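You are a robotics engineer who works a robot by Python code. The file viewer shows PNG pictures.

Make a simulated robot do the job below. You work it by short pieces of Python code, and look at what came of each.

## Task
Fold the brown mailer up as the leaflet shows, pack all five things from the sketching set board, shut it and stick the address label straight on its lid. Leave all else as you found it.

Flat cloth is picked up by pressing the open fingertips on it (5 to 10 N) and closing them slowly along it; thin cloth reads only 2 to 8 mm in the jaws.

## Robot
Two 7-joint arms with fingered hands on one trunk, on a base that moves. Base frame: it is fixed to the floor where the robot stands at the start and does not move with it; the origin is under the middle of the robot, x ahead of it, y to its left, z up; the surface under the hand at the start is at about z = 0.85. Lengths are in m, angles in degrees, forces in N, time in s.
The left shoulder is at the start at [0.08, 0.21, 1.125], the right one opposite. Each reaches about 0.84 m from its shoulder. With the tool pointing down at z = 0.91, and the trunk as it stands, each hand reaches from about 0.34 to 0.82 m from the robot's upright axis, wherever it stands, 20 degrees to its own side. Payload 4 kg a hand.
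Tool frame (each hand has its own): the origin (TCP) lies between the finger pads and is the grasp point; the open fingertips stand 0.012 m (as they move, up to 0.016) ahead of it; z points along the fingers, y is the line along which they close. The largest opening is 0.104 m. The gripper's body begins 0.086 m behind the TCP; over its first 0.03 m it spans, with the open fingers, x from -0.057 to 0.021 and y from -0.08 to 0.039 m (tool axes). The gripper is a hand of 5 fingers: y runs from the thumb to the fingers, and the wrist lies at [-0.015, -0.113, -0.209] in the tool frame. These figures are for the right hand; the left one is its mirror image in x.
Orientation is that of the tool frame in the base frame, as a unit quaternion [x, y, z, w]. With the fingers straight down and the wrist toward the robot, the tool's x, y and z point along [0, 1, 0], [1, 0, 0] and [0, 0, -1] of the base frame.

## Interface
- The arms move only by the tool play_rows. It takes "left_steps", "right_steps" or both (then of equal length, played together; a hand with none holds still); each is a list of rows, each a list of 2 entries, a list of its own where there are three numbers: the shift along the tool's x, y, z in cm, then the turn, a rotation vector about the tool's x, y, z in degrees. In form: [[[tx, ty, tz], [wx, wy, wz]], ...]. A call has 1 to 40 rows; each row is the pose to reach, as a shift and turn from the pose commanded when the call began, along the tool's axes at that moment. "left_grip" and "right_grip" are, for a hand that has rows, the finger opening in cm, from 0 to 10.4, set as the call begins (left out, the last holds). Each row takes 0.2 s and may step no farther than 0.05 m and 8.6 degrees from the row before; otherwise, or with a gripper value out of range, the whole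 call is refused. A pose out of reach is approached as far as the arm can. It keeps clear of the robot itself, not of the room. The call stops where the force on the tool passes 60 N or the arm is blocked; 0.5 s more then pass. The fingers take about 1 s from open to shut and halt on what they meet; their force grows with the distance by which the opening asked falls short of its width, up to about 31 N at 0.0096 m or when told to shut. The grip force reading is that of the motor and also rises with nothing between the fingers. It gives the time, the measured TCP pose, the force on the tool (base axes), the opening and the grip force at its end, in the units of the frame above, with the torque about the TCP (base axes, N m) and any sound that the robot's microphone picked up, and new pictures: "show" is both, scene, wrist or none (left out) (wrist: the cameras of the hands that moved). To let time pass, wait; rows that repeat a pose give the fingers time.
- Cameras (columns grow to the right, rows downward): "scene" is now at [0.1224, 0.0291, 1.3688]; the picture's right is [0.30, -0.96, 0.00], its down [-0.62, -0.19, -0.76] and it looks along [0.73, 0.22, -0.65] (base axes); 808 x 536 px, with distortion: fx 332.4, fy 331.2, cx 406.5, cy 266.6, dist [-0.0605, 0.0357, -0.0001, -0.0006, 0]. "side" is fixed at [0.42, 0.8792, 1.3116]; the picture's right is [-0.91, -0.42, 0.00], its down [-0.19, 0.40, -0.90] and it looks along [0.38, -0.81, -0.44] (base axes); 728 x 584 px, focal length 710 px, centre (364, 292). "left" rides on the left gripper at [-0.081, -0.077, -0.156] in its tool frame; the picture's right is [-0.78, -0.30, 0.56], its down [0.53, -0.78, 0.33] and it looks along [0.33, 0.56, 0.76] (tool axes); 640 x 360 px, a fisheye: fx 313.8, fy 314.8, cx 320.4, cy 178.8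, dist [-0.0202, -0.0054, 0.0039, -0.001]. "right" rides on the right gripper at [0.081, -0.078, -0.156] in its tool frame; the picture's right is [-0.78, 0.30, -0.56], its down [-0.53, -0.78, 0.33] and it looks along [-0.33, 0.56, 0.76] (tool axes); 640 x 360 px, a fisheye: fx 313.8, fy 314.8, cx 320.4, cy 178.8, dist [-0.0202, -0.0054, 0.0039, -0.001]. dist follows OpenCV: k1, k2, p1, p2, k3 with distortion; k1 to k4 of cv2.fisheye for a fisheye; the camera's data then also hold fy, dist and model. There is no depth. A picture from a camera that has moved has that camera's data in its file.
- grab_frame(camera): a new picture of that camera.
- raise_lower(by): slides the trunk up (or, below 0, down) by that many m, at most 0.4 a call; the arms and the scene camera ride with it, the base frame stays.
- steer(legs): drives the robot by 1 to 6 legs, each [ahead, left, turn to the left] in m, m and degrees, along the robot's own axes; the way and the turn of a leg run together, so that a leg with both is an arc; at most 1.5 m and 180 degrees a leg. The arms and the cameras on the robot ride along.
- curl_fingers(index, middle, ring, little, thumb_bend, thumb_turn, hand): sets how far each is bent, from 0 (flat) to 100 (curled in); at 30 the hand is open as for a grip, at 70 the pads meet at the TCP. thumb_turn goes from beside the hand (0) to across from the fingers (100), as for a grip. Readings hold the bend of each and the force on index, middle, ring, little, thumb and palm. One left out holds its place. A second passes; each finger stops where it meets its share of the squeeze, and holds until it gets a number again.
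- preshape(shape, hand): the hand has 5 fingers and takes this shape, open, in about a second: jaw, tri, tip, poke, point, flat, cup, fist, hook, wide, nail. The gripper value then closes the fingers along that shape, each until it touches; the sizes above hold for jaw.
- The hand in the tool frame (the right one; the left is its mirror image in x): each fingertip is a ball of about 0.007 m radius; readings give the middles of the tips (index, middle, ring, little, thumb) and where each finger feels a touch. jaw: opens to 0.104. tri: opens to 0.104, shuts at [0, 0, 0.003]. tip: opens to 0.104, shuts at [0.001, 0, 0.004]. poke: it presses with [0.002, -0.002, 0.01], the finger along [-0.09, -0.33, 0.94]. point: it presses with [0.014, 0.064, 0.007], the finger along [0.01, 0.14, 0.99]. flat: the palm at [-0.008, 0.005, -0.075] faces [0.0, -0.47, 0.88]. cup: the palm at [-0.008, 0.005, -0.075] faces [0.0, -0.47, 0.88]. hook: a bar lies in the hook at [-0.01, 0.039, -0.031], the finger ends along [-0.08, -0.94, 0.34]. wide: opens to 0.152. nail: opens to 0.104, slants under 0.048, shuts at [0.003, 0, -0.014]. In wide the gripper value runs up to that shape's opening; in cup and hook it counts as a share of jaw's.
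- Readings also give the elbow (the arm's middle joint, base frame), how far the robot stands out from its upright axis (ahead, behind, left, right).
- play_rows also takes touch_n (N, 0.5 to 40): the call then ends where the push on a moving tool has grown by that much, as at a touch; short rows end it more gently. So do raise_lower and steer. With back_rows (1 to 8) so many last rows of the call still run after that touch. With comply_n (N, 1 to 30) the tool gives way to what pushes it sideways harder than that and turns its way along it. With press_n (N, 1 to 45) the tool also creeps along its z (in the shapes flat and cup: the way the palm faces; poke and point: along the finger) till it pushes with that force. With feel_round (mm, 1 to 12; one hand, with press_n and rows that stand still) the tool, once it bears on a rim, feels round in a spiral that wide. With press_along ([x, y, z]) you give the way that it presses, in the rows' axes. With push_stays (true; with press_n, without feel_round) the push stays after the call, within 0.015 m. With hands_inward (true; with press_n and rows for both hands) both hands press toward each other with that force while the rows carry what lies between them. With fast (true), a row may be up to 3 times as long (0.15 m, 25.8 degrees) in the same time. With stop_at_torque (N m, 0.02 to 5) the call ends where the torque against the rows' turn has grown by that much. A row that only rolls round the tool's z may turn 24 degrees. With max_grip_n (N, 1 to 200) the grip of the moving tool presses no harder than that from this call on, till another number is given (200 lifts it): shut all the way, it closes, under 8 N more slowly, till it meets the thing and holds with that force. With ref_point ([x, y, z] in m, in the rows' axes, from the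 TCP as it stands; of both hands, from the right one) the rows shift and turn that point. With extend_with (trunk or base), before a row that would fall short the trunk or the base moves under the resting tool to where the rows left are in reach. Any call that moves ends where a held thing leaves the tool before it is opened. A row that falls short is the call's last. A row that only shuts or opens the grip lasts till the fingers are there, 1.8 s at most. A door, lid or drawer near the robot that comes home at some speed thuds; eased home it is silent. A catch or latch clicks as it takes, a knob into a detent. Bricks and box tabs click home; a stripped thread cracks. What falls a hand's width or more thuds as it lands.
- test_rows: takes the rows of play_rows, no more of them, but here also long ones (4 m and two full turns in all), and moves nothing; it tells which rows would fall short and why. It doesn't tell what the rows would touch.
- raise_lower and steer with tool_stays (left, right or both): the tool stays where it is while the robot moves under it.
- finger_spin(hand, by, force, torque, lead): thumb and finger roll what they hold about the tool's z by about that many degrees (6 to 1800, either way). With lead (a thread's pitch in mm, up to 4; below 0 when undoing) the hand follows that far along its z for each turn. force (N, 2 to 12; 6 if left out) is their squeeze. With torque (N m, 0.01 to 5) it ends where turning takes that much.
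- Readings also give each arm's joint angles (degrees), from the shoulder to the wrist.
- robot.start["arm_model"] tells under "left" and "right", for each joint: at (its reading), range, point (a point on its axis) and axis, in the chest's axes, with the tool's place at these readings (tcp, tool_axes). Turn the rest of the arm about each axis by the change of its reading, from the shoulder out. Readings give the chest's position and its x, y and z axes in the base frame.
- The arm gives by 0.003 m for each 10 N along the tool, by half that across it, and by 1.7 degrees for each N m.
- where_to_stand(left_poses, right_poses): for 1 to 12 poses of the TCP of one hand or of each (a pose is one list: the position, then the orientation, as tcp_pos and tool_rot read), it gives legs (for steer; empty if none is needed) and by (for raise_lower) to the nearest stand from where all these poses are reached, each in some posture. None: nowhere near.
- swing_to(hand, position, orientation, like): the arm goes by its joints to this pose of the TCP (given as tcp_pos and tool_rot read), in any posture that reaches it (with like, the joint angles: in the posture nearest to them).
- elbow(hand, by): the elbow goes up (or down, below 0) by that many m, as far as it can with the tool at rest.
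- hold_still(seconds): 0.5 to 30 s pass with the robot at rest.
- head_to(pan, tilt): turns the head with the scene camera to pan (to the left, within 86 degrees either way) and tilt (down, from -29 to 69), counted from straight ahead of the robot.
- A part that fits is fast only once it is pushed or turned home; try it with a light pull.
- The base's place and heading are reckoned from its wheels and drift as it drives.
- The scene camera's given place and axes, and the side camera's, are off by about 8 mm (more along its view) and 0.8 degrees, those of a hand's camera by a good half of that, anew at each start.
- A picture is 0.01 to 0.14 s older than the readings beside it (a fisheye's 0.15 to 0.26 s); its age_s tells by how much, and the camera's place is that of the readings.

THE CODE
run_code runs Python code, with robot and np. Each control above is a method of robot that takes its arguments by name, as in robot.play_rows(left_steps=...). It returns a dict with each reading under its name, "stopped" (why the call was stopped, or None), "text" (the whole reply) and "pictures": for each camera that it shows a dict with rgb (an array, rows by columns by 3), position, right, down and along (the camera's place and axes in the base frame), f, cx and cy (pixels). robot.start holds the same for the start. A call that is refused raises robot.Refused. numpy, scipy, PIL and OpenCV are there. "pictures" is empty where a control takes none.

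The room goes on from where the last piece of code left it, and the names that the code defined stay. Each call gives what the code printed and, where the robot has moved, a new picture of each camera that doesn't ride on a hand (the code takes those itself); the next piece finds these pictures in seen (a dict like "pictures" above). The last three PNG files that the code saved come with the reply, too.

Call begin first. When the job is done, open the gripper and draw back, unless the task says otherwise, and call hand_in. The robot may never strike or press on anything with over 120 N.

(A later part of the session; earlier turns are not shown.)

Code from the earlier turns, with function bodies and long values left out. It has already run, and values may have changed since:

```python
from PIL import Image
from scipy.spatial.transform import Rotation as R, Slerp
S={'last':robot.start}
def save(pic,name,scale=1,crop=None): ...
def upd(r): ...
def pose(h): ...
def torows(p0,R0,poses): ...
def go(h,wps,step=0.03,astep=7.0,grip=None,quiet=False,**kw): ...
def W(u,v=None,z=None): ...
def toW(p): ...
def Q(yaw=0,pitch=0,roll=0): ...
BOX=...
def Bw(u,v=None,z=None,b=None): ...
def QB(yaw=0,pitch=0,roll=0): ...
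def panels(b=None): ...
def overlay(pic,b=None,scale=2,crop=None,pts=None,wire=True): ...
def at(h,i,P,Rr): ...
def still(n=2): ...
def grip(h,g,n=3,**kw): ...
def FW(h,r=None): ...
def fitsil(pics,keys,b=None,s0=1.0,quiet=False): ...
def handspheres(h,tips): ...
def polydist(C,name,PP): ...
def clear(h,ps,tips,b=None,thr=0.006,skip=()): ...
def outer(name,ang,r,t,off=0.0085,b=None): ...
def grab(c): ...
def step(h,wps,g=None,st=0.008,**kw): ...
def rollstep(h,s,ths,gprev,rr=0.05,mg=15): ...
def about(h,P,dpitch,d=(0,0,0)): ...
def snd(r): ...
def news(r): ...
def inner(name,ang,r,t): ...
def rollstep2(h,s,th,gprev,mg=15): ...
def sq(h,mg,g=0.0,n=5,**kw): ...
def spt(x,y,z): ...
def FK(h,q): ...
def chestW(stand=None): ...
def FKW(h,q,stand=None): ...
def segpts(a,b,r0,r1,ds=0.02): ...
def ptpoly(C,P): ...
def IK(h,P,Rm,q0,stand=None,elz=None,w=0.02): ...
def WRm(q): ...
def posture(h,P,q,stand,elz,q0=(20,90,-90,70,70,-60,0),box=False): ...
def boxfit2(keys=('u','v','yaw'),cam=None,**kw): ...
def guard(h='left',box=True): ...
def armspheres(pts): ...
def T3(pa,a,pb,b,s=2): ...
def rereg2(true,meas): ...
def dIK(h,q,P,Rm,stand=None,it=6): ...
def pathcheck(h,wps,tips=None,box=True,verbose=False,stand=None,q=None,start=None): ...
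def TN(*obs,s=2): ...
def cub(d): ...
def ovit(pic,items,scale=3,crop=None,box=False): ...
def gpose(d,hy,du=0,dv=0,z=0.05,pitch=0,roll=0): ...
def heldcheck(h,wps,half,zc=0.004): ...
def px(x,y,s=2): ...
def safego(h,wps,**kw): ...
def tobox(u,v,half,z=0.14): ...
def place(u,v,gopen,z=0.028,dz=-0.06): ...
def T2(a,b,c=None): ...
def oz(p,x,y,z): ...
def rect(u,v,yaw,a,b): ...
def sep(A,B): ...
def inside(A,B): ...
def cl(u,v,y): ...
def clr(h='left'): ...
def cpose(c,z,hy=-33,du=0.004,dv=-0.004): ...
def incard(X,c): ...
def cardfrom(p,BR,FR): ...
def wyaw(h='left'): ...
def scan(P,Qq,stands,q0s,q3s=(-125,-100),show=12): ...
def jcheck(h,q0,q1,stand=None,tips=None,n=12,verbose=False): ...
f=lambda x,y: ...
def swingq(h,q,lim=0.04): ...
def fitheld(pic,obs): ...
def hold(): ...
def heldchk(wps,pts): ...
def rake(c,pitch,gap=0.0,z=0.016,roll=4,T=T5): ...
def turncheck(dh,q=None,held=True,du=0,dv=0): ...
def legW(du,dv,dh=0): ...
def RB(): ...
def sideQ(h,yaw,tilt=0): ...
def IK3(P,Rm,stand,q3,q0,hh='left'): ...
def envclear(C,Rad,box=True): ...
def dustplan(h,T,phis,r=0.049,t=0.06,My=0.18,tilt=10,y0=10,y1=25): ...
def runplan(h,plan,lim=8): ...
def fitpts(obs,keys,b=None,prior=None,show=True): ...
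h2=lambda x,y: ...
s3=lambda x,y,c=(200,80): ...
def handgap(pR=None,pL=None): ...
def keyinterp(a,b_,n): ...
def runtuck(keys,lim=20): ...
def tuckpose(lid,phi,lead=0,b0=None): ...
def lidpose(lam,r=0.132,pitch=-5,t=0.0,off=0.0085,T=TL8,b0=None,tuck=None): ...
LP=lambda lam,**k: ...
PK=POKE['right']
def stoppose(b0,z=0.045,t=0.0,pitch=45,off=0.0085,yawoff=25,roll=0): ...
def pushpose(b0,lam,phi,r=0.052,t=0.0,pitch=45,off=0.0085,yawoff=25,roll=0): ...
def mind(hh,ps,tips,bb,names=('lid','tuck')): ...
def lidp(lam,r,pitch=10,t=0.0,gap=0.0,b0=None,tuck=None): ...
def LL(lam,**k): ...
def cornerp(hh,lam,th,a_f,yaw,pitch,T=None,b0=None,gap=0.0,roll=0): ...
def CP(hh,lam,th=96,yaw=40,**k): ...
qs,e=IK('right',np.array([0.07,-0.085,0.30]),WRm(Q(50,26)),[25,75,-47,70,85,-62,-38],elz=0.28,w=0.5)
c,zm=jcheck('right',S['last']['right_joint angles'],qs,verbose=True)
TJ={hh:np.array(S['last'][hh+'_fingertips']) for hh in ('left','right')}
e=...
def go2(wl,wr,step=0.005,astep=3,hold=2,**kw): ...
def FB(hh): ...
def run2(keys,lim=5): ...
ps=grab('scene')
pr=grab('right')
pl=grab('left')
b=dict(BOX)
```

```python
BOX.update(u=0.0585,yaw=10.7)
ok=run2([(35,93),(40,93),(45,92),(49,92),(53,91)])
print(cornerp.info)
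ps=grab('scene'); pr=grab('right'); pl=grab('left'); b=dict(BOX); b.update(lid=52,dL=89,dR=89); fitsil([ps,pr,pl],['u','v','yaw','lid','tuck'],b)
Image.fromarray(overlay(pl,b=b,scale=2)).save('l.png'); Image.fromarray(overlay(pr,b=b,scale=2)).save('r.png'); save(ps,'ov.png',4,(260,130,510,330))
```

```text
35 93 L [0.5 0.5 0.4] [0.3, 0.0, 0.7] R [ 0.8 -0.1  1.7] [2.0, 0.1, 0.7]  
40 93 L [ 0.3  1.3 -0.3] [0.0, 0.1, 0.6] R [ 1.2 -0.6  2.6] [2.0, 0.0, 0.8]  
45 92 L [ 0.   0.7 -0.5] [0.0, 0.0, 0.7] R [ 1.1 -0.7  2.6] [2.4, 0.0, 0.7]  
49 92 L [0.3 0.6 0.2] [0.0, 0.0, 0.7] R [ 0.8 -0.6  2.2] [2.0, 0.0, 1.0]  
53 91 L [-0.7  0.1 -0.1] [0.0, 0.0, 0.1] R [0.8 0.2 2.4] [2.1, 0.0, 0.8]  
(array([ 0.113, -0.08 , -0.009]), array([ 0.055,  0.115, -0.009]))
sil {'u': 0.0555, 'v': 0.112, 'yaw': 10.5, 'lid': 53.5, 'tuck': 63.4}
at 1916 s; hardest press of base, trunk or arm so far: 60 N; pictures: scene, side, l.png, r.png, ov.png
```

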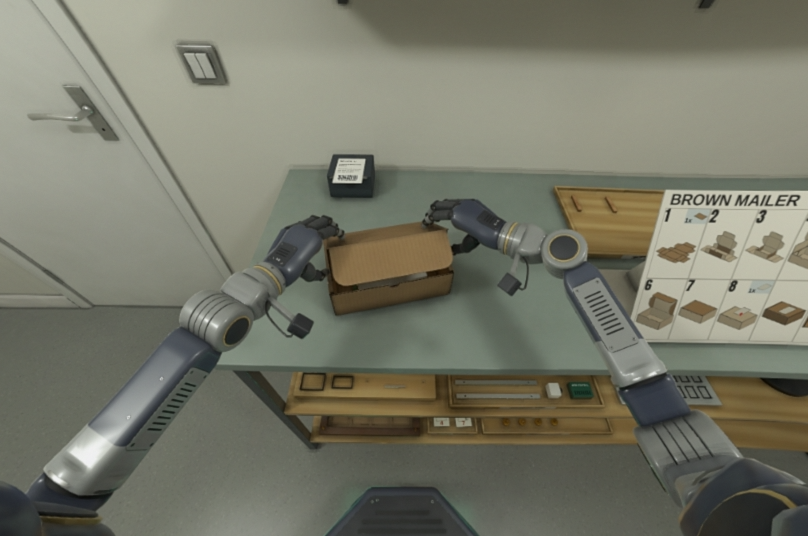

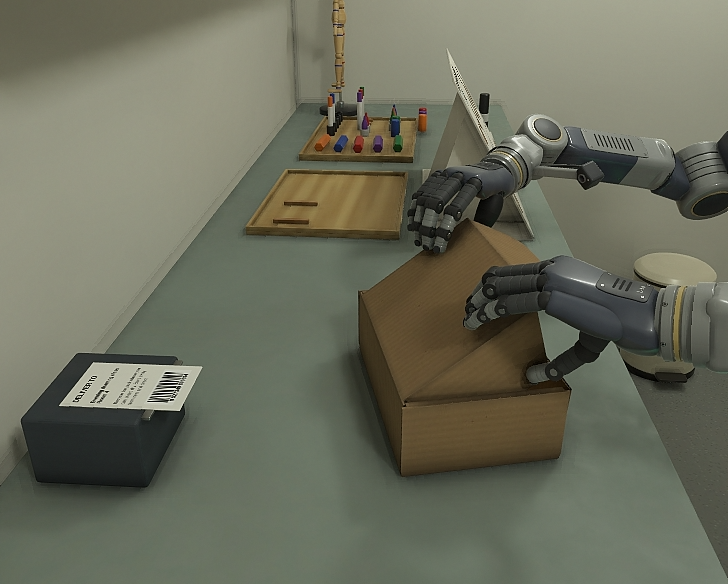

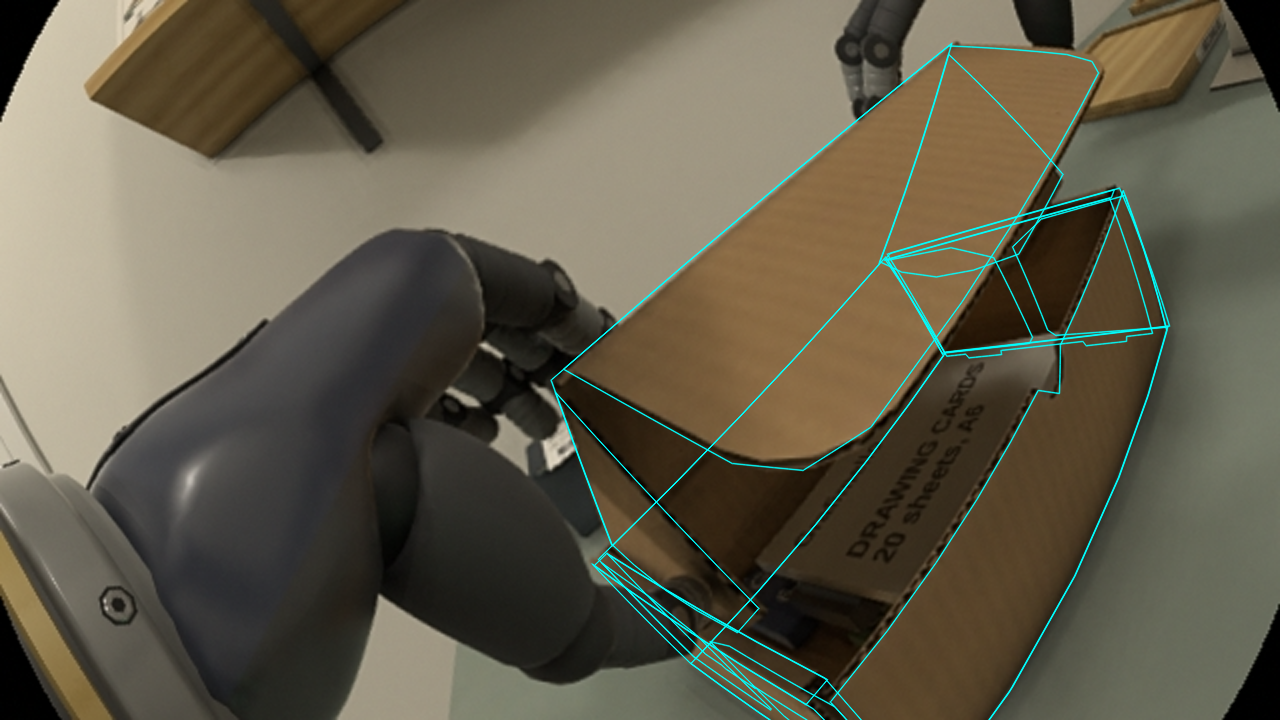

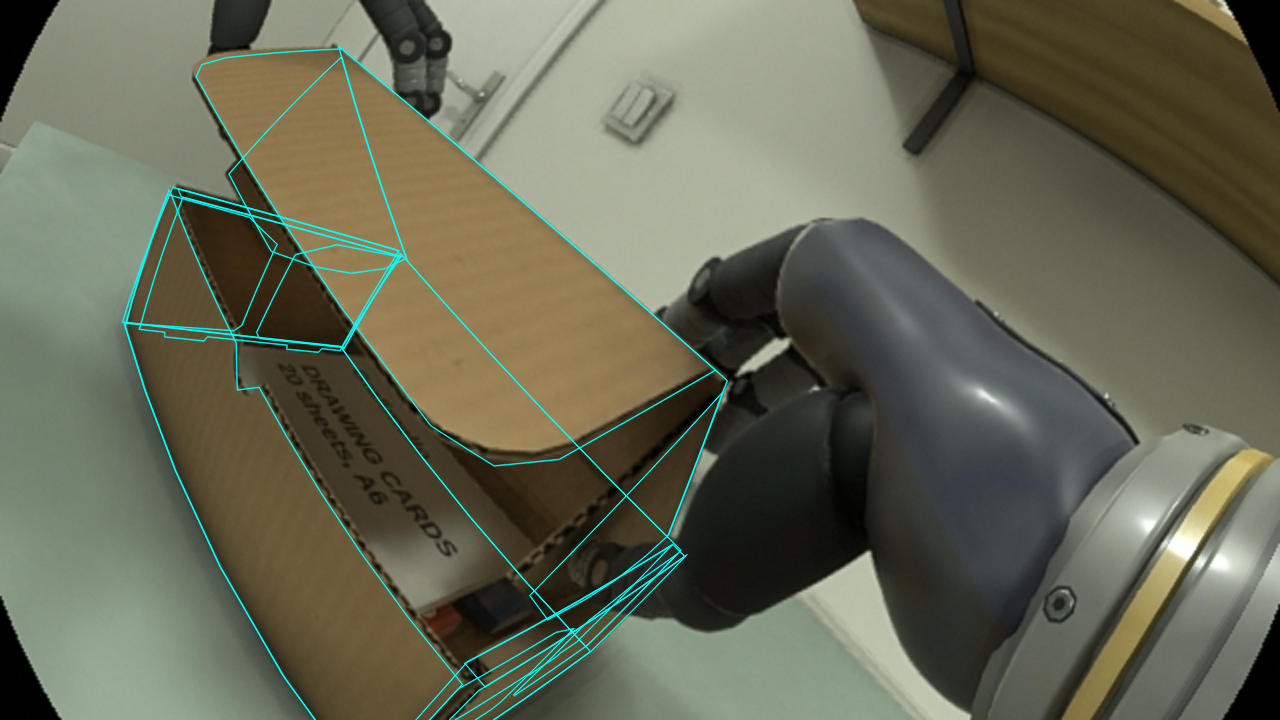

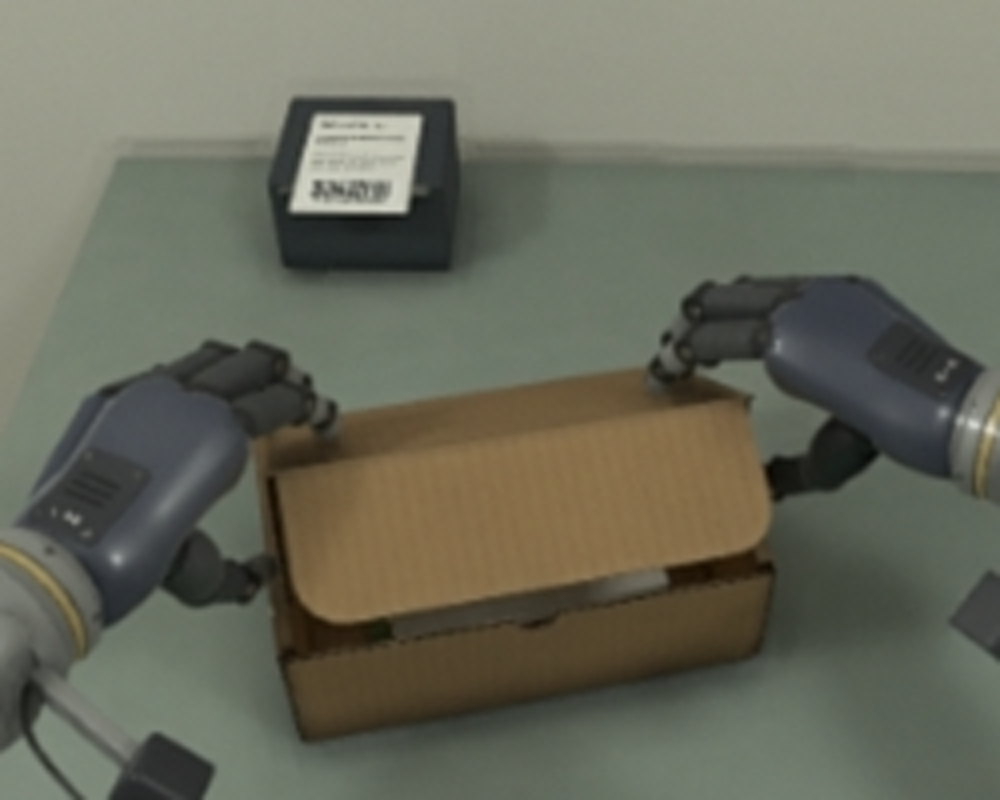

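```python
BOX.update(b); BOX['tuck']=63.5; h='left'
pc,qc=pose(h); go(h,[(pc+RB().apply([0.003,0.025,0.015]),qc),(pc+RB().apply([0.02,0.04,0.09]),qc)],step=0.012,touch_n=3)
safego(h,[(Bw(0.0,0.13,0.27),QB(-15,15))],lim=0.025,step=0.025)
r=grip('left',9.0,n=5)
r=upd(robot.curl_fingers(thumb_bend=10,thumb_turn=0,hand='left')); r=upd(robot.curl_fingers(thumb_bend=10,thumb_turn=0,hand='left')); r=upd(robot.hold_still(seconds=1.5)); print(r['left_fingertips'],r['left_bend'],handgap(),FB('right'))
TLA=np.array(S['last']['left_fingertips'])
for t in (0.0,0.02,0.04):
    w,bb=lidp(53.5,0.075,8,t=t,gap=0.002); print(t,handgap(pL=w),handgap(pL=(w[0]+[0,0,0.04],w[1])),clear('left',w,TLA,bb,thr=0.015))
```

```text
t=1920.5 stop=None
 left: tcpW=[0.0289 0.2559 0.2199] F=[-0.6 -0.4  0.4] w=0.0592 ff=[0.0, 0.0, 0.1, 0.1, 0.0, 0.0] q=[76, 58, -86, 113, 49, -26, 12] elW=[-0.39  0.55  0.21]
path {'box': [0.159, 0.053]} err 0.0 q [44, 78, -64, 107, 43, -86, 48] el [-0.23  0.51  0.3 ]
 at [0.0314 0.2385 0.2727] [44, 78, -63, 108, 43, -87, 49]  
[[-0.0061, 0.0512, 0.0042], [0.0108, 0.0517, 0.0039], [0.0261, 0.0517, -0.0005], [0.044, 0.0517, -0.0163], [-0.1079, -0.0428, -0.0875]] [35.0, 36.0, 36.0, 35.0, 5.0, 2.0] (0.198, 'thumb3', 'palm') [ 0.8 -0.4  1.2]
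0.0 (0.007, 'thumb3', 'palm') (0.03, 'thumb3', 'palm') ['lid/index3:2']
0.02 (0.023, 'thumb3', 'palm') (0.039, 'thumb3', 'palm') ['lid/index3:2']
0.04 (0.04, 'thumb3', 'palm') (0.052, 'thumb3', 'palm') ['lid/index3:2']
at 1928 s; hardest press of base, trunk or arm so far: 60 N; pictures: scene, side
```

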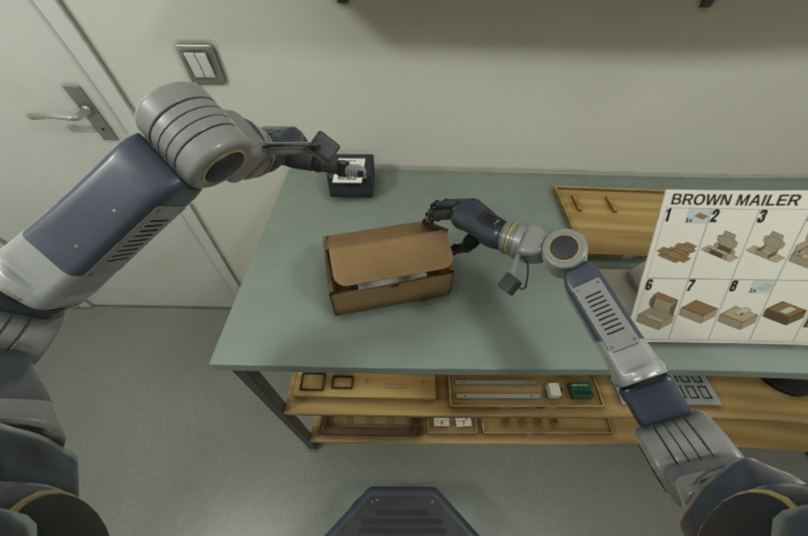

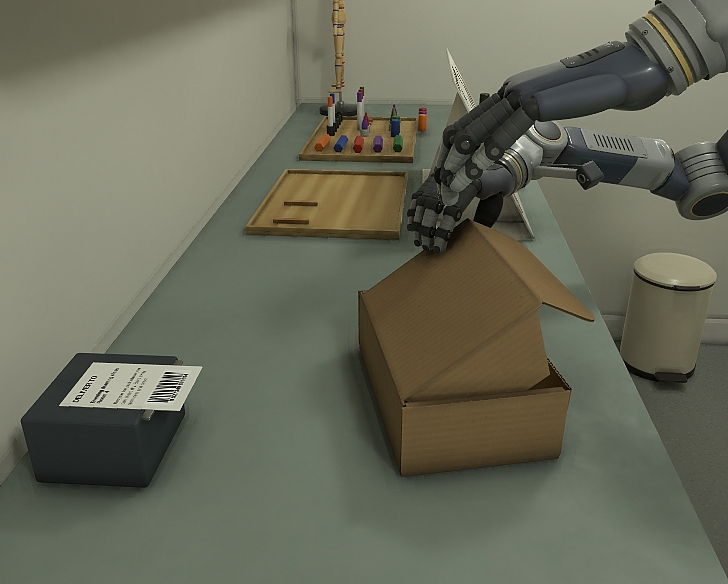

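```python
def fmind(hh,ps,tips,bb,names,sel):
    N,C,Rad=handspheres(hh,tips); C=ps[0]+ps[1].apply(C); PP=panels(bb); m=np.array([sel(n) for n in N]); best=(9,'')
    for n in names:
        d=np.where(m,polydist(C,n,PP)-Rad,9); i=d.argmin()
        if d[i]<best[0]: best=(round(float(d[i]),4),n+'/'+N[i])
    return best
isf=lambda n:n[:-1] in('index','middle','ring','little')
def backp(pitch,t=0.04,z=0.06,gap=0.0,yaw=0,b0=None):
    bb=b0 or BOX; off=0.03
    for _ in range(8):
        P,_b=outer('back',bb['back'],z,t,off=off,b=bb); w=at('left',TLA[0],P,Q(bb['yaw']+yaw,pitch)); d,nm=fmind('left',w,TLA,bb,('back',),isf); off-=(d-gap)
        if abs(d-gap)<2e-4: break
    backp.info=(round(off,4),nm); return w
for pt,lam in ((-8,53.5),(0,53.5),(5,58),(10,63),(14,67)):
    w=backp(pt); bb=dict(BOX); bb['lid']=lam
    wp,bp=pushpose(BOX,lam,104,r=0.05,t=0.04,pitch=45,yawoff=15)
    print(pt,lam,backp.info,np.round(toW(w[0]),3),fmind('left',w,TLA,bb,('lid','tuck'),lambda n:not isf(n)),'gap now',handgap(pL=w))
    N,C,Rad=handspheres('right',PK); CR=wp[0]+wp[1].apply(C); N2,C2,Rad2=handspheres('left',TLA); CL=w[0]+w[1].apply(C2); D=np.linalg.norm(CR[:,None]-CL[None],axis=2)-Rad[:,None]-Rad2[None]; i,j=np.unravel_index(D.argmin(),D.shape)
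    print('    push gap',round(D.min(),3),N[i],N2[j],clear('right',wp,PK,bp,thr=0.012))
w=backp(-8,gap=0.008); m,q,e=pathcheck('left',[(w[0]+[0,0,0.07],w[1]),w,backp(5),backp(14)],box=False,tips=TLA)
```

```text
-8 53.5 (0.0087, 'back/index2') [0.085 0.164 0.073] (0.0133, 'lid/thumb1') gap now (0.012, 'thumb3', 'index3')
    push gap 0.048 middle1 wrist ['tuck/index3:-0']
0 53.5 (0.0111, 'back/index2') [0.086 0.165 0.066] (-0.0028, 'lid/thumb1') gap now (0.005, 'thumb3', 'index3')
    push gap 0.025 middle1 wrist ['tuck/index3:-0']
5 58 (0.0125, 'back/index2') [0.088 0.165 0.061] (-0.0046, 'lid/thumb1') gap now (0.006, 'thumb3', 'index3')
    push gap 0.017 index1 wrist ['tuck/index3:-0']
10 63 (0.0148, 'back/index2') [0.09  0.165 0.057] (-0.0052, 'lid/thumb1') gap now (0.011, 'thumb3', 'index3')
    push gap 0.011 index1 wrist ['lid/middle1:11', 'tuck/index3:0']
14 67 (0.017, 'back/index2') [0.093 0.166 0.053] (-0.0059, 'lid/thumb1') gap now (0.017, 'thumb3', 'index3')
    push gap 0.006 index1 wrist ['front/index3:5', 'lid/middle1:8', 'tuck/index3:0']
path {} err 0.0 q [24, 60, -86, 81, 11, -74, 78] el [-0.21  0.42  0.22]
at 1928 s; hardest press of base, trunk or arm so far: 60 N; pictures: none, as the robot has not moved
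```

```python
h='right'
for lam in (50,46,42,38,34):
    w,bb=CP('right',lam,80); r=go(h,[w],step=0.005,astep=3,quiet=True); r=upd(robot.play_rows(right_steps=still(3))); print(lam,FB('right'),r['right_finger forces'])
    if lam<=46 and r['right_finger forces'][0]<0.15: break
ps=grab('scene'); pr=grab('right'); b=dict(BOX); b.update(lid=lam+2); fitsil([ps,pr],['u','v','yaw','lid','tuck'],b)
Image.fromarray(overlay(pr,b=b,scale=2)).save('r.png')
```

```text
50 [0.2 0.3 0.4] [0.9, 0.0, 0.0, 0.1, 0.1, 0.0]
46 [-0.3 -0.1  0. ] [0.0, 0.0, 0.0, 0.1, 0.1, 0.1]
sil {'u': 0.0565, 'v': 0.112, 'yaw': 10.5, 'lid': 49.5, 'tuck': 62.8}
at 1931 s; hardest press of base, trunk or arm so far: 60 N; pictures: scene, side, r.png
```

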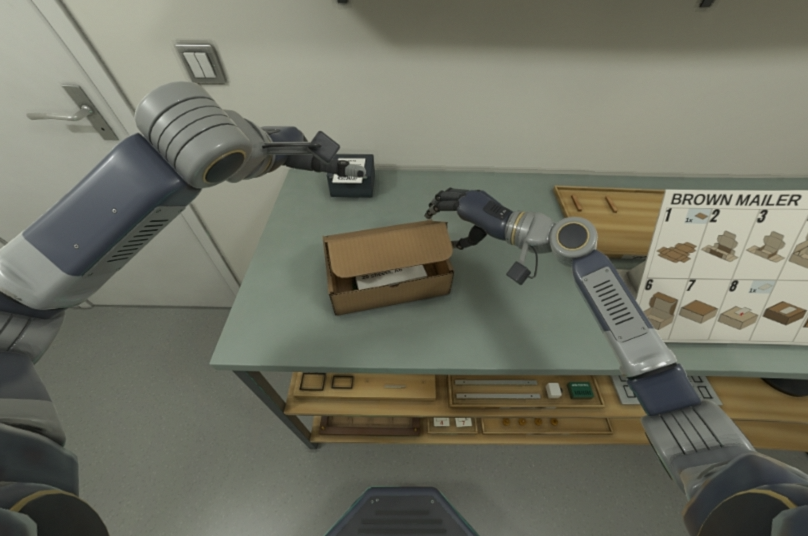

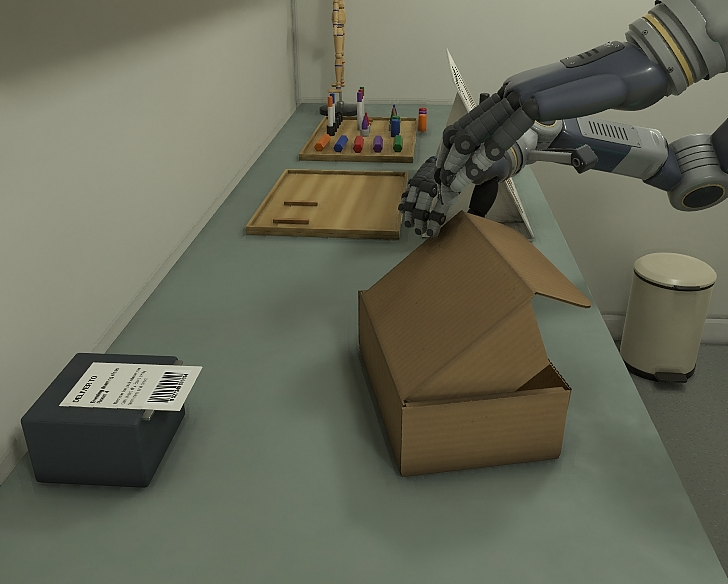

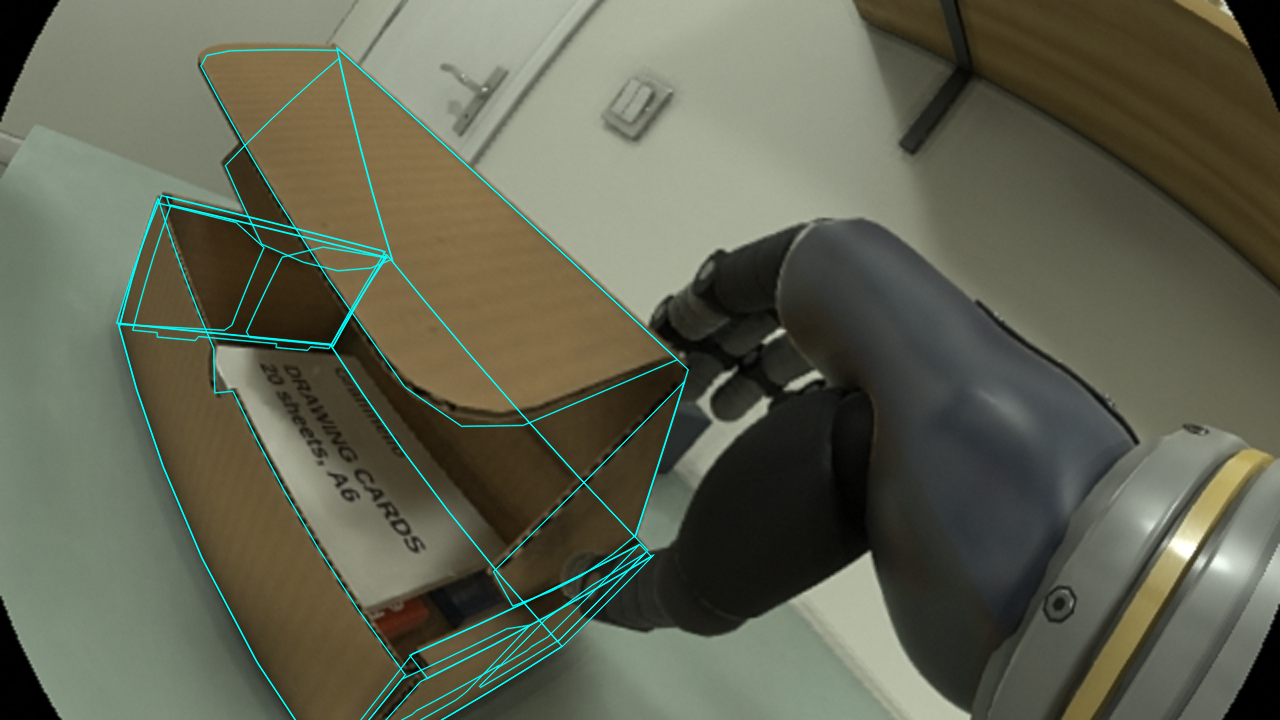

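```python
BOX.update(b); h='right'
pc,qc=pose(h); go(h,[(pc+RB().apply([0.003,-0.025,0.015]),qc),(pc+RB().apply([0.0,-0.05,0.10]),qc)],step=0.012,touch_n=3); clr('right'); print(handgap())
r=upd(robot.preshape(shape='poke',hand='right')); PK=np.array(r['right_fingertips']); print(PK[0])
wp,bp=pushpose(BOX,58,63,r=0.05,t=0.03,pitch=42,yawoff=8); d=RB().apply([1,0,0])
wsb=(wp[0]-0.05*d+[0,0,0.01],wp[1]); print(np.round(toW(wsb[0]),3),clear('right',wsb,PK,BOX,thr=0.05),handgap(pR=wsb))
qs,e=IK('right',toW(wsb[0]),WRm(wsb[1]),[45,48,-105,112,-20,-55,70],elz=0.19,w=0.5); print(np.round(qs),e,np.round(FKW('right',qs)[0][3],2))
qm,e=IK('right',np.array([-0.08,0.0,0.20]),WRm(Q(22,38)),qs,elz=0.17,w=0.5); print(np.round(qm),e,np.round(FKW('right',qm)[0][3],2))
c,zm=jcheck('right',S['last']['right_joint angles'],qm,verbose=True)
m,q,e=pathcheck('right',[wsb,wp,pushpose(BOX,60,104,r=0.05,t=0.03,pitch=45,yawoff=8)[0]],box=False,q=qm,start=(W(-0.08,0.0,0.20),Q(22,38)))
```

```text
t=1936.4 stop=None
 right: tcpW=[ 0.0667 -0.0516  0.2437] F=[-0.2 -0.1 -0.2] w=0.0608 ff=[0.0, 0.0, 0.1, 0.0, 0.1, 0.0] q=[47, 56, -55, 84, 98, -52, -46] elW=[-0.32 -0.31  0.2 ]
arm clear {} [47, 56, -55, 84, 98, -52, -46]
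(0.199, 'thumb3', 'index1')
[0.0014 0.0067 0.005 ]
[-0.103  0.11   0.152] ['tuck/index3:36'] (0.135, 'thumb3', 'middle1')
[  34.   51. -113.  123.  -31.  -75.   81.] 8.888522390337883e-07 [-0.28 -0.27  0.19]
[ 69.  47. -99. 133.   6. -50.  43.] 3.6073507125866655e-06 [-0.42 -0.33  0.17]
[ 0.065 -0.054  0.245]
[ 0.052 -0.05   0.219]
[ 0.039 -0.048  0.196]
[ 0.025 -0.046  0.178]
[ 0.013 -0.045  0.164]
[ 0.    -0.042  0.155]
[-0.012 -0.039  0.151]
[-0.025 -0.034  0.151]
[-0.037 -0.027  0.156]
[-0.05  -0.019  0.166]
[-0.065 -0.01   0.181]
[-0.08  0.    0.2 ]
jcheck {'leaf': 0.116, 'box': 0.019} zmin 0.142
path {} err 0.0 q [42, 11, -87, 105, -39, -35, 48] el [-0.44 -0.17  0.08]
at 1938 s; hardest press of base, trunk or arm so far: 60 N; pictures: scene, side
```

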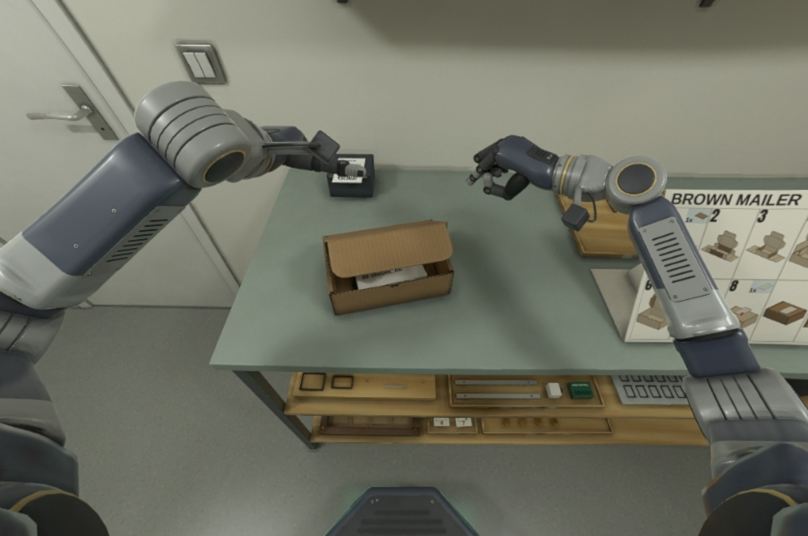

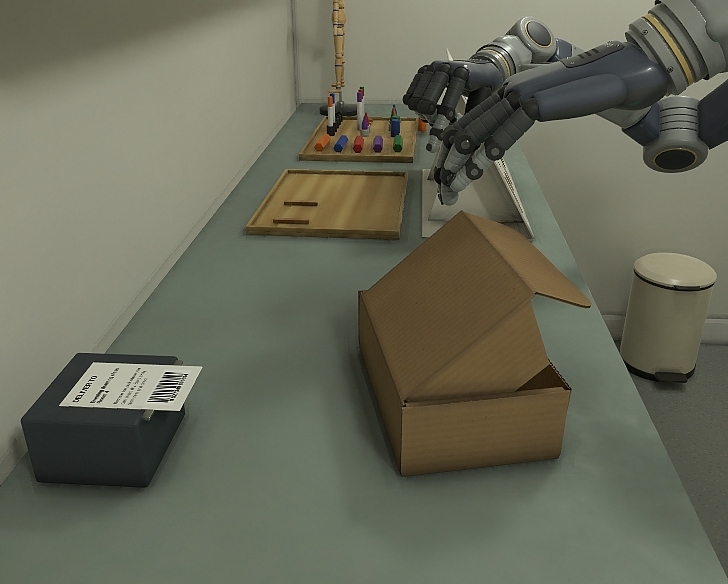

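```python
pc,qc=pose('right'); safego('right',[(W(0.01,-0.05,0.29),Q(42,35))],lim=0.04)
qm,e=IK('right',np.array([-0.085,0.055,0.25]),WRm(Q(18,35)),qs,elz=0.23,w=0.5); print(np.round(qm),e,np.round(FKW('right',qm)[0][3],2))
c,zm=jcheck('right',S['last']['right_joint angles'],qm,verbose=True); print(handgap(pR=(W(-0.085,0.055,0.25),Q(18,35))))
if c>0.045:
    swingq('right',qm); clr('right')
    m,q,e=pathcheck('right',[wsb,wp,pushpose(BOX,60,104,r=0.05,t=0.03,pitch=45,yawoff=8)[0]],box=False)
    safego('right',[wsb],lim=0.025); clr('right')
```

```text
path {'box': [0.199, 0.08]} err 0.0 q [56, 63, -60, 104, 80, -52, -12] el [-0.34 -0.35  0.23]
 at [ 0.0099 -0.0492  0.2908] [56, 64, -61, 104, 80, -51, -12]  
[ 36.  62. -82. 133.   8. -80.  61.] 2.467996526838835e-06 [-0.27 -0.3   0.23]
[ 0.006 -0.053  0.292]
[-0.003 -0.037  0.273]
[-0.013 -0.023  0.256]
[-0.022 -0.011  0.242]
[-0.031 -0.001  0.232]
[-0.038  0.007  0.225]
[-0.046  0.016  0.221]
[-0.053  0.024  0.22 ]
[-0.06   0.031  0.223]
[-0.068  0.039  0.229]
[-0.076  0.047  0.238]
[-0.085  0.055  0.25 ]
jcheck {'box': 0.058} zmin 0.211
(0.09, 'thumb3', 'index1')
jcheck {'box': 0.058} zmin 0.211
t=1942.8 stop=None
 right: tcpW=[-0.0849  0.0557  0.2494] F=[ 0.5 -0.4  0.9] w=0.0003 ff=[0.1, 0.0, 0.0, 0.0, 0.0, 0.1] q=[38, 76, -89, 134, 12, -78, 74] elW=[-0.26 -0.32  0.3 ]
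arm clear {} [38, 76, -89, 134, 12, -78, 74]
path {} err 0.0 q [28, 58, -113, 105, -33, -66, 98] el [-0.25 -0.26  0.22]
path {'box': [0.174, 0.043]} err 0.0 q [30, 59, -115, 123, -28, -79, 89] el [-0.26 -0.27  0.23]
 at [-0.102   0.1115  0.1526] [30, 59, -115, 123, -28, -80, 89]  
arm clear {} [30, 59, -115, 123, -28, -80, 89]
at 1945 s; hardest press of base, trunk or arm so far: 60 N; pictures: scene, side
```

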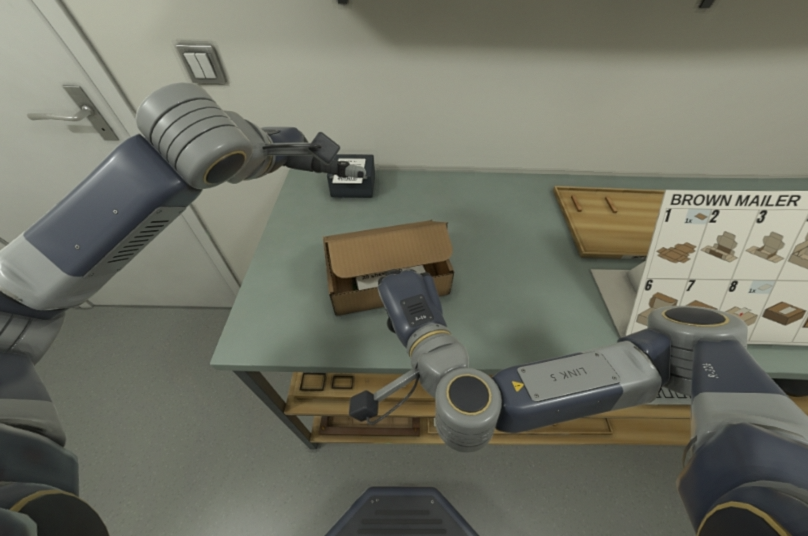

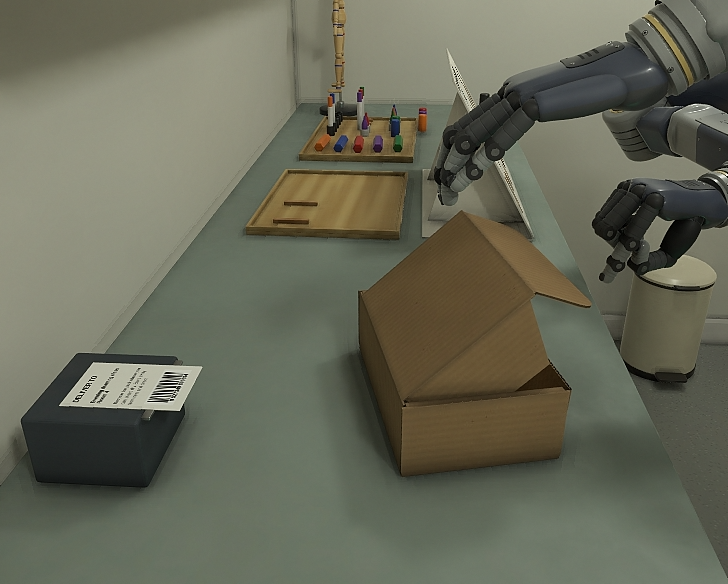

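```python
h='left'; TLA=np.array(S['last']['left_fingertips'])
BP=lambda pt,**k: backp(pt,**{'yaw':-12,'t':0.04,'z':0.058,'gap':0.001,**k})
for pt,lam in ((-10,49.5),(-3,53),(3,58),(8,63),(14,68)):
    w=BP(pt); bb=dict(BOX); bb['lid']=lam; print(pt,lam,backp.info,fmind('left',w,TLA,bb,('lid','tuck'),lambda n:not isf(n)),handgap(pL=w),handgap(pL=w,pR=pushpose(BOX,lam,104,r=0.05,t=0.03,pitch=45,yawoff=8)[0]))
w=BP(-10,gap=0.008); wa=(w[0]+RB().apply([0.005,0,0.09]),w[1])
safego(h,[(Bw(0.04,0.08,0.24),QB(-12,0)),wa],lim=0.02,step=0.025)
m,q,e=pathcheck('left',[w,BP(3),BP(14)],box=False)
go(h,[w],step=0.012,touch_n=2.5)
for pt in (-8,-5,-2,1):
    r=go(h,[BP(pt)],step=0.004,astep=1.5,quiet=True); r=upd(robot.play_rows(left_steps=still(2))); print(pt,FB('left'),r['left_finger forces'],r.get('left_touch'),r['stopped'])
    if np.linalg.norm(FB('left'))>6: break
ps=grab('scene'); pr=grab('right'); pl=grab('left'); pd=grab('side'); b=dict(BOX); b.update(lid=55); fitsil([ps,pr],['u','v','yaw','lid','tuck'],b)
Image.fromarray(overlay(pr,b=b,scale=2)).save('r.png'); Image.fromarray(overlay(pd,b=b,scale=3,crop=(330,150,728,500))).save('sd.png')
```

```text
-10 49.5 (0.0095, 'back/index3') (0.001, 'lid/thumb3') (0.11, 'cam', 'middle1') (0.056, 'cam', 'ring1')
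-3 53 (0.0111, 'back/index2') (-0.006, 'lid/thumb3') (0.086, 'cam', 'middle1') (0.039, 'cam', 'ring1')
3 58 (0.0137, 'back/index2') (-0.0071, 'lid/thumb3') (0.068, 'cam', 'middle1') (0.03, 'cam', 'ring1')
8 63 (0.0161, 'back/index2') (-0.0065, 'lid/thumb2') (0.054, 'cam', 'middle1') (0.024, 'cam', 'ring1')
14 68 (0.0189, 'back/index2') (-0.0085, 'lid/thumb2') (0.042, 'cam', 'middle1') (0.014, 'cam', 'middle1')
path {'box': [0.115, 0.061]} err 0.0 q [20, 78, -67, 66, 51, -85, 41] el [-0.17  0.41  0.3 ]
 at [0.1005 0.1771 0.1652] [20, 78, -66, 67, 51, -86, 41]  
path {} err 0.0 q [32, 56, -83, 84, 13, -62, 61] el [-0.23  0.44  0.2 ]
t=1951.1 stop=None
 left: tcpW=[0.0949 0.1765 0.0708] F=[ 0.1 -0.5  0.4] w=0.152 ff=[0.0, 0.1, 0.0, 0.1, 0.0, 0.0] q=[21, 68, -72, 66, 44, -77, 43] elW=[-0.19  0.41  0.26]
-8 [ 0.5 -0.4  0.6] [0.0, 0.0, 0.0, 0.0, 0.2, 0.0] None None
-5 [ 0.3 -0.2  1. ] [0.0, 0.1, 0.0, 0.0, 1.4, 0.0] [None, None, None, None, [-0.1095, -0.0439, -0.0834]] None
-2 [ 0.6 -0.   0.7] [0.0, 0.0, 0.1, 0.0, 1.6, 0.0] [None, None, None, None, [-0.1095, -0.0413, -0.0875]] None
1 [0.5 0.1 0.7] [0.0, 0.1, 0.0, 0.0, 1.6, 0.0] [None, None, None, None, [-0.1087, -0.0429, -0.0841]] None
sil {'u': 0.0595, 'v': 0.111, 'yaw': 11.4, 'lid': 53.9, 'tuck': 75.5}
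at 1959 s; hardest press of base, trunk or arm so far: 60 N; pictures: scene, side, r.png, sd.png
```

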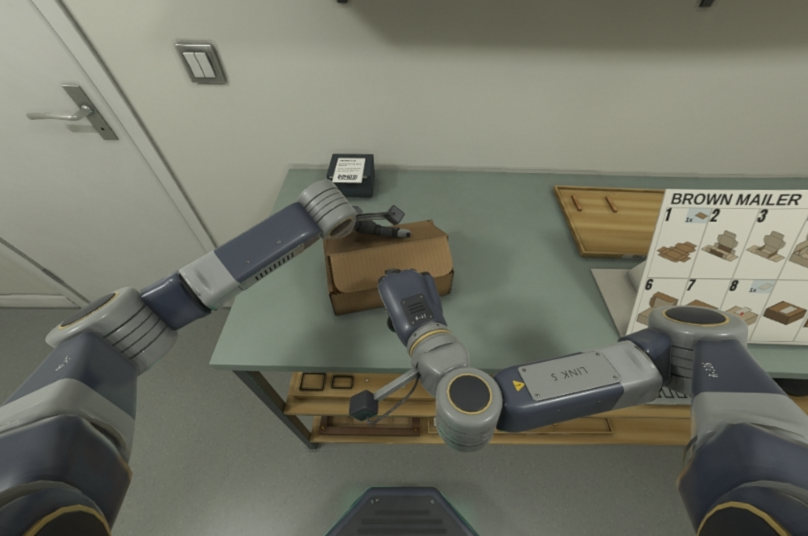

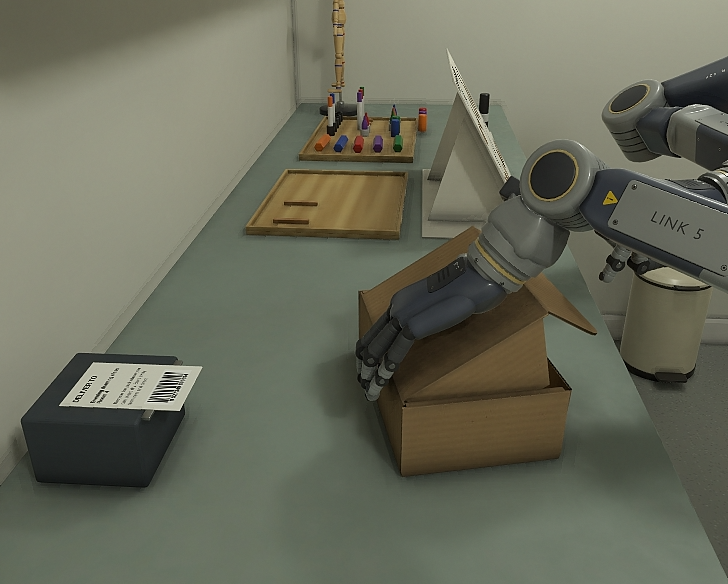

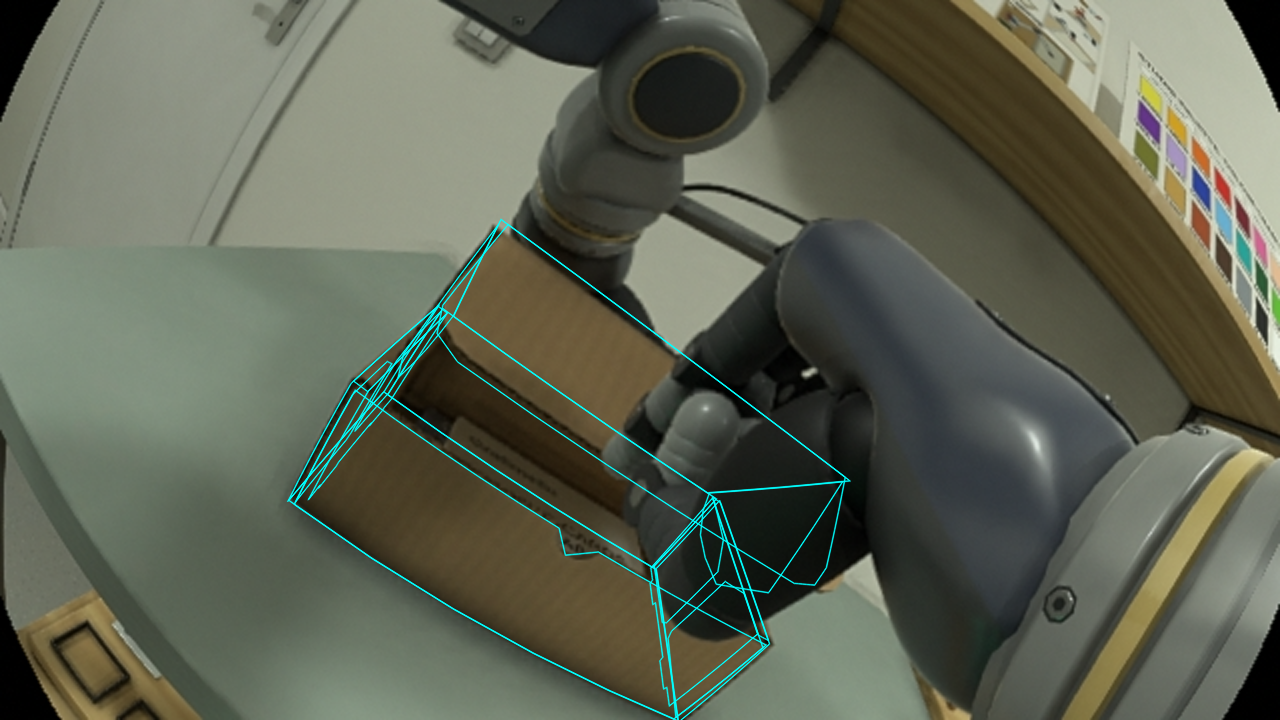

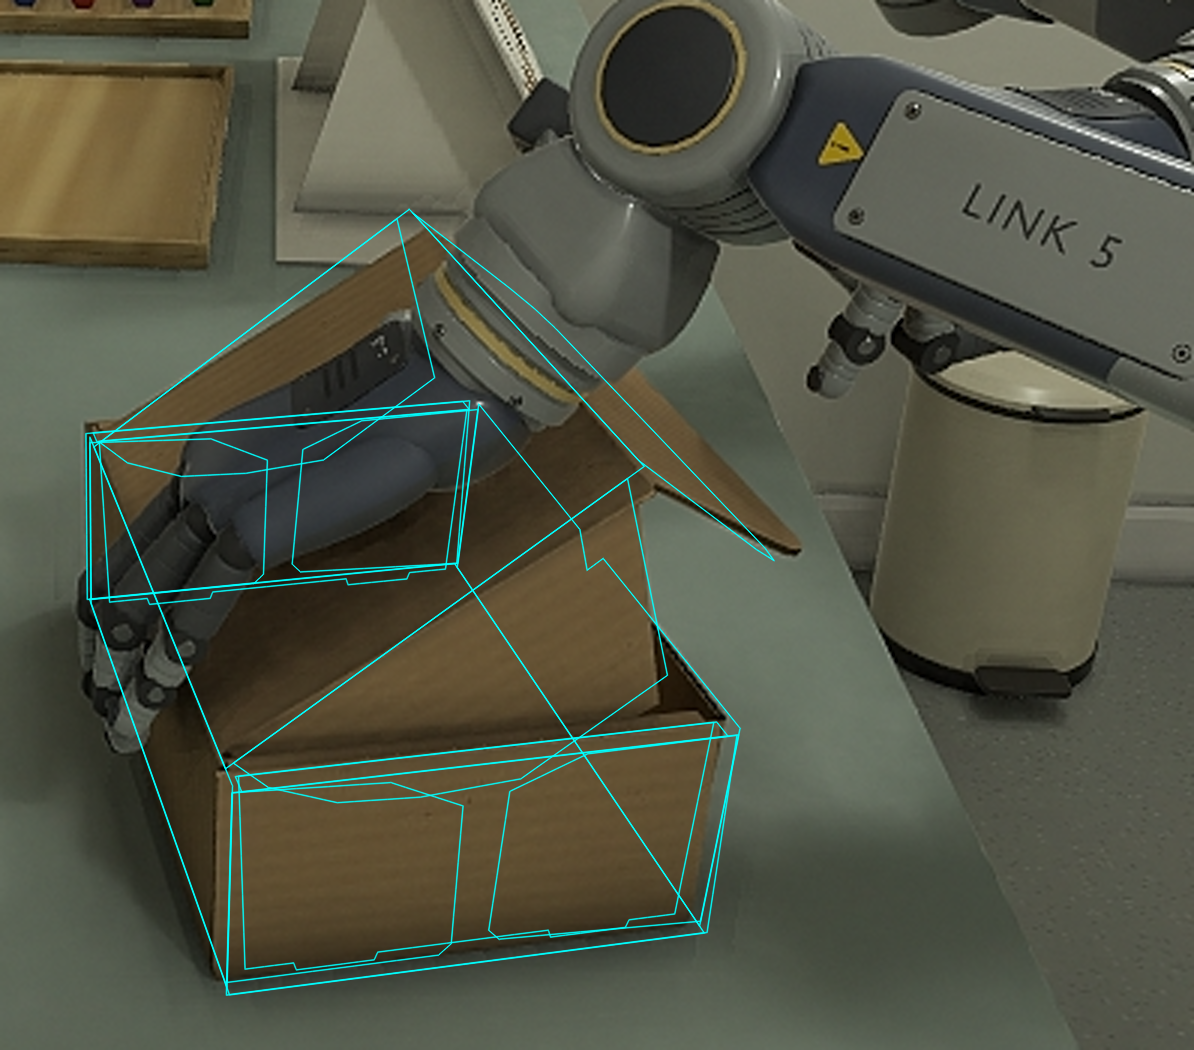

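```python
BOX.update(u=0.0565,v=0.112,yaw=10.6,lid=59.5,tuck=63)
PP_=lambda lam,phi,**k: pushpose(BOX,lam,phi,**{'r':0.05,'t':0.03,'pitch':45,'yawoff':8,**k})
def runpush(keys,lim=9,**k):
    for lam,phi in keys:
        r=go('right',[PP_(lam,phi,**k)[0]],step=0.004,astep=3,quiet=True); st=r['stopped']; r=upd(robot.play_rows(right_steps=still(2)))
        print(lam,phi,'R',FB('right'),r['right_finger forces'][:3],'L',FB('left'),r['left_finger forces'],st or '',r.get('heard') or '')
        if st or np.linalg.norm(FB('right'))>lim: print('ABORT'); return False
    return True
go('right',[PP_(59.5,63,off=0.018)[0]],step=0.01,touch_n=3)
runpush([(59.5,66),(59.5,76),(59.5,86),(59.5,95),(59.5,102)])
ps=grab('scene'); pr=grab('right'); pl=grab('left'); pd=grab('side')
save(pd,'sd.png',6,(470,280,640,440)); save(pr,'r.png',3,(100,60,460,360)); save(ps,'sc.png',6,(310,200,470,330))
```

```text
t=1962.3 stop=None
 right: tcpW=[-0.0608  0.1181  0.1434] F=[-0.4  0.3  0.3] w=0.0003 ff=[0.5, 0.0, 0.1, 0.0, 0.0, 0.0] q=[29, 60, -113, 115, -31, -72, 93] elW=[-0.25 -0.27  0.22]
59.5 66 R [-0.5  0.   0.5] [0.8, 0.0, 0.0] L [ 0.1 -0.1  0.8] [0.0, 0.1, 0.0, 0.1, 0.1, 0.0]  
59.5 76 R [-1.2  0.1  1. ] [1.3, 0.0, 0.0] L [ 0.3 -0.2  0.5] [0.0, 0.1, 0.0, 0.0, 1.4, 0.0]  
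59.5 86 R [-1.5  0.2  1. ] [1.8, 0.0, 0.1] L [ 0.4 -0.1 -0. ] [0.1, 0.0, 0.1, 0.1, 0.1, 0.1]  
59.5 95 R [-2.2 -0.1  0.7] [2.2, 0.1, 0.1] L [ 1.1  0.1 -0.4] [1.1, 0.0, 0.0, 0.1, 0.1, 0.0]  
59.5 102 R [-0.8 -0.3  1.4] [1.4, 0.0, 0.0] L [ 1.4 -0.1  0.3] [1.2, 0.1, 0.0, 0.1, 0.1, 0.1]
at 1972 s; hardest press of base, trunk or arm so far: 60 N; pictures: scene, side, sd.png, r.png, sc.png
```

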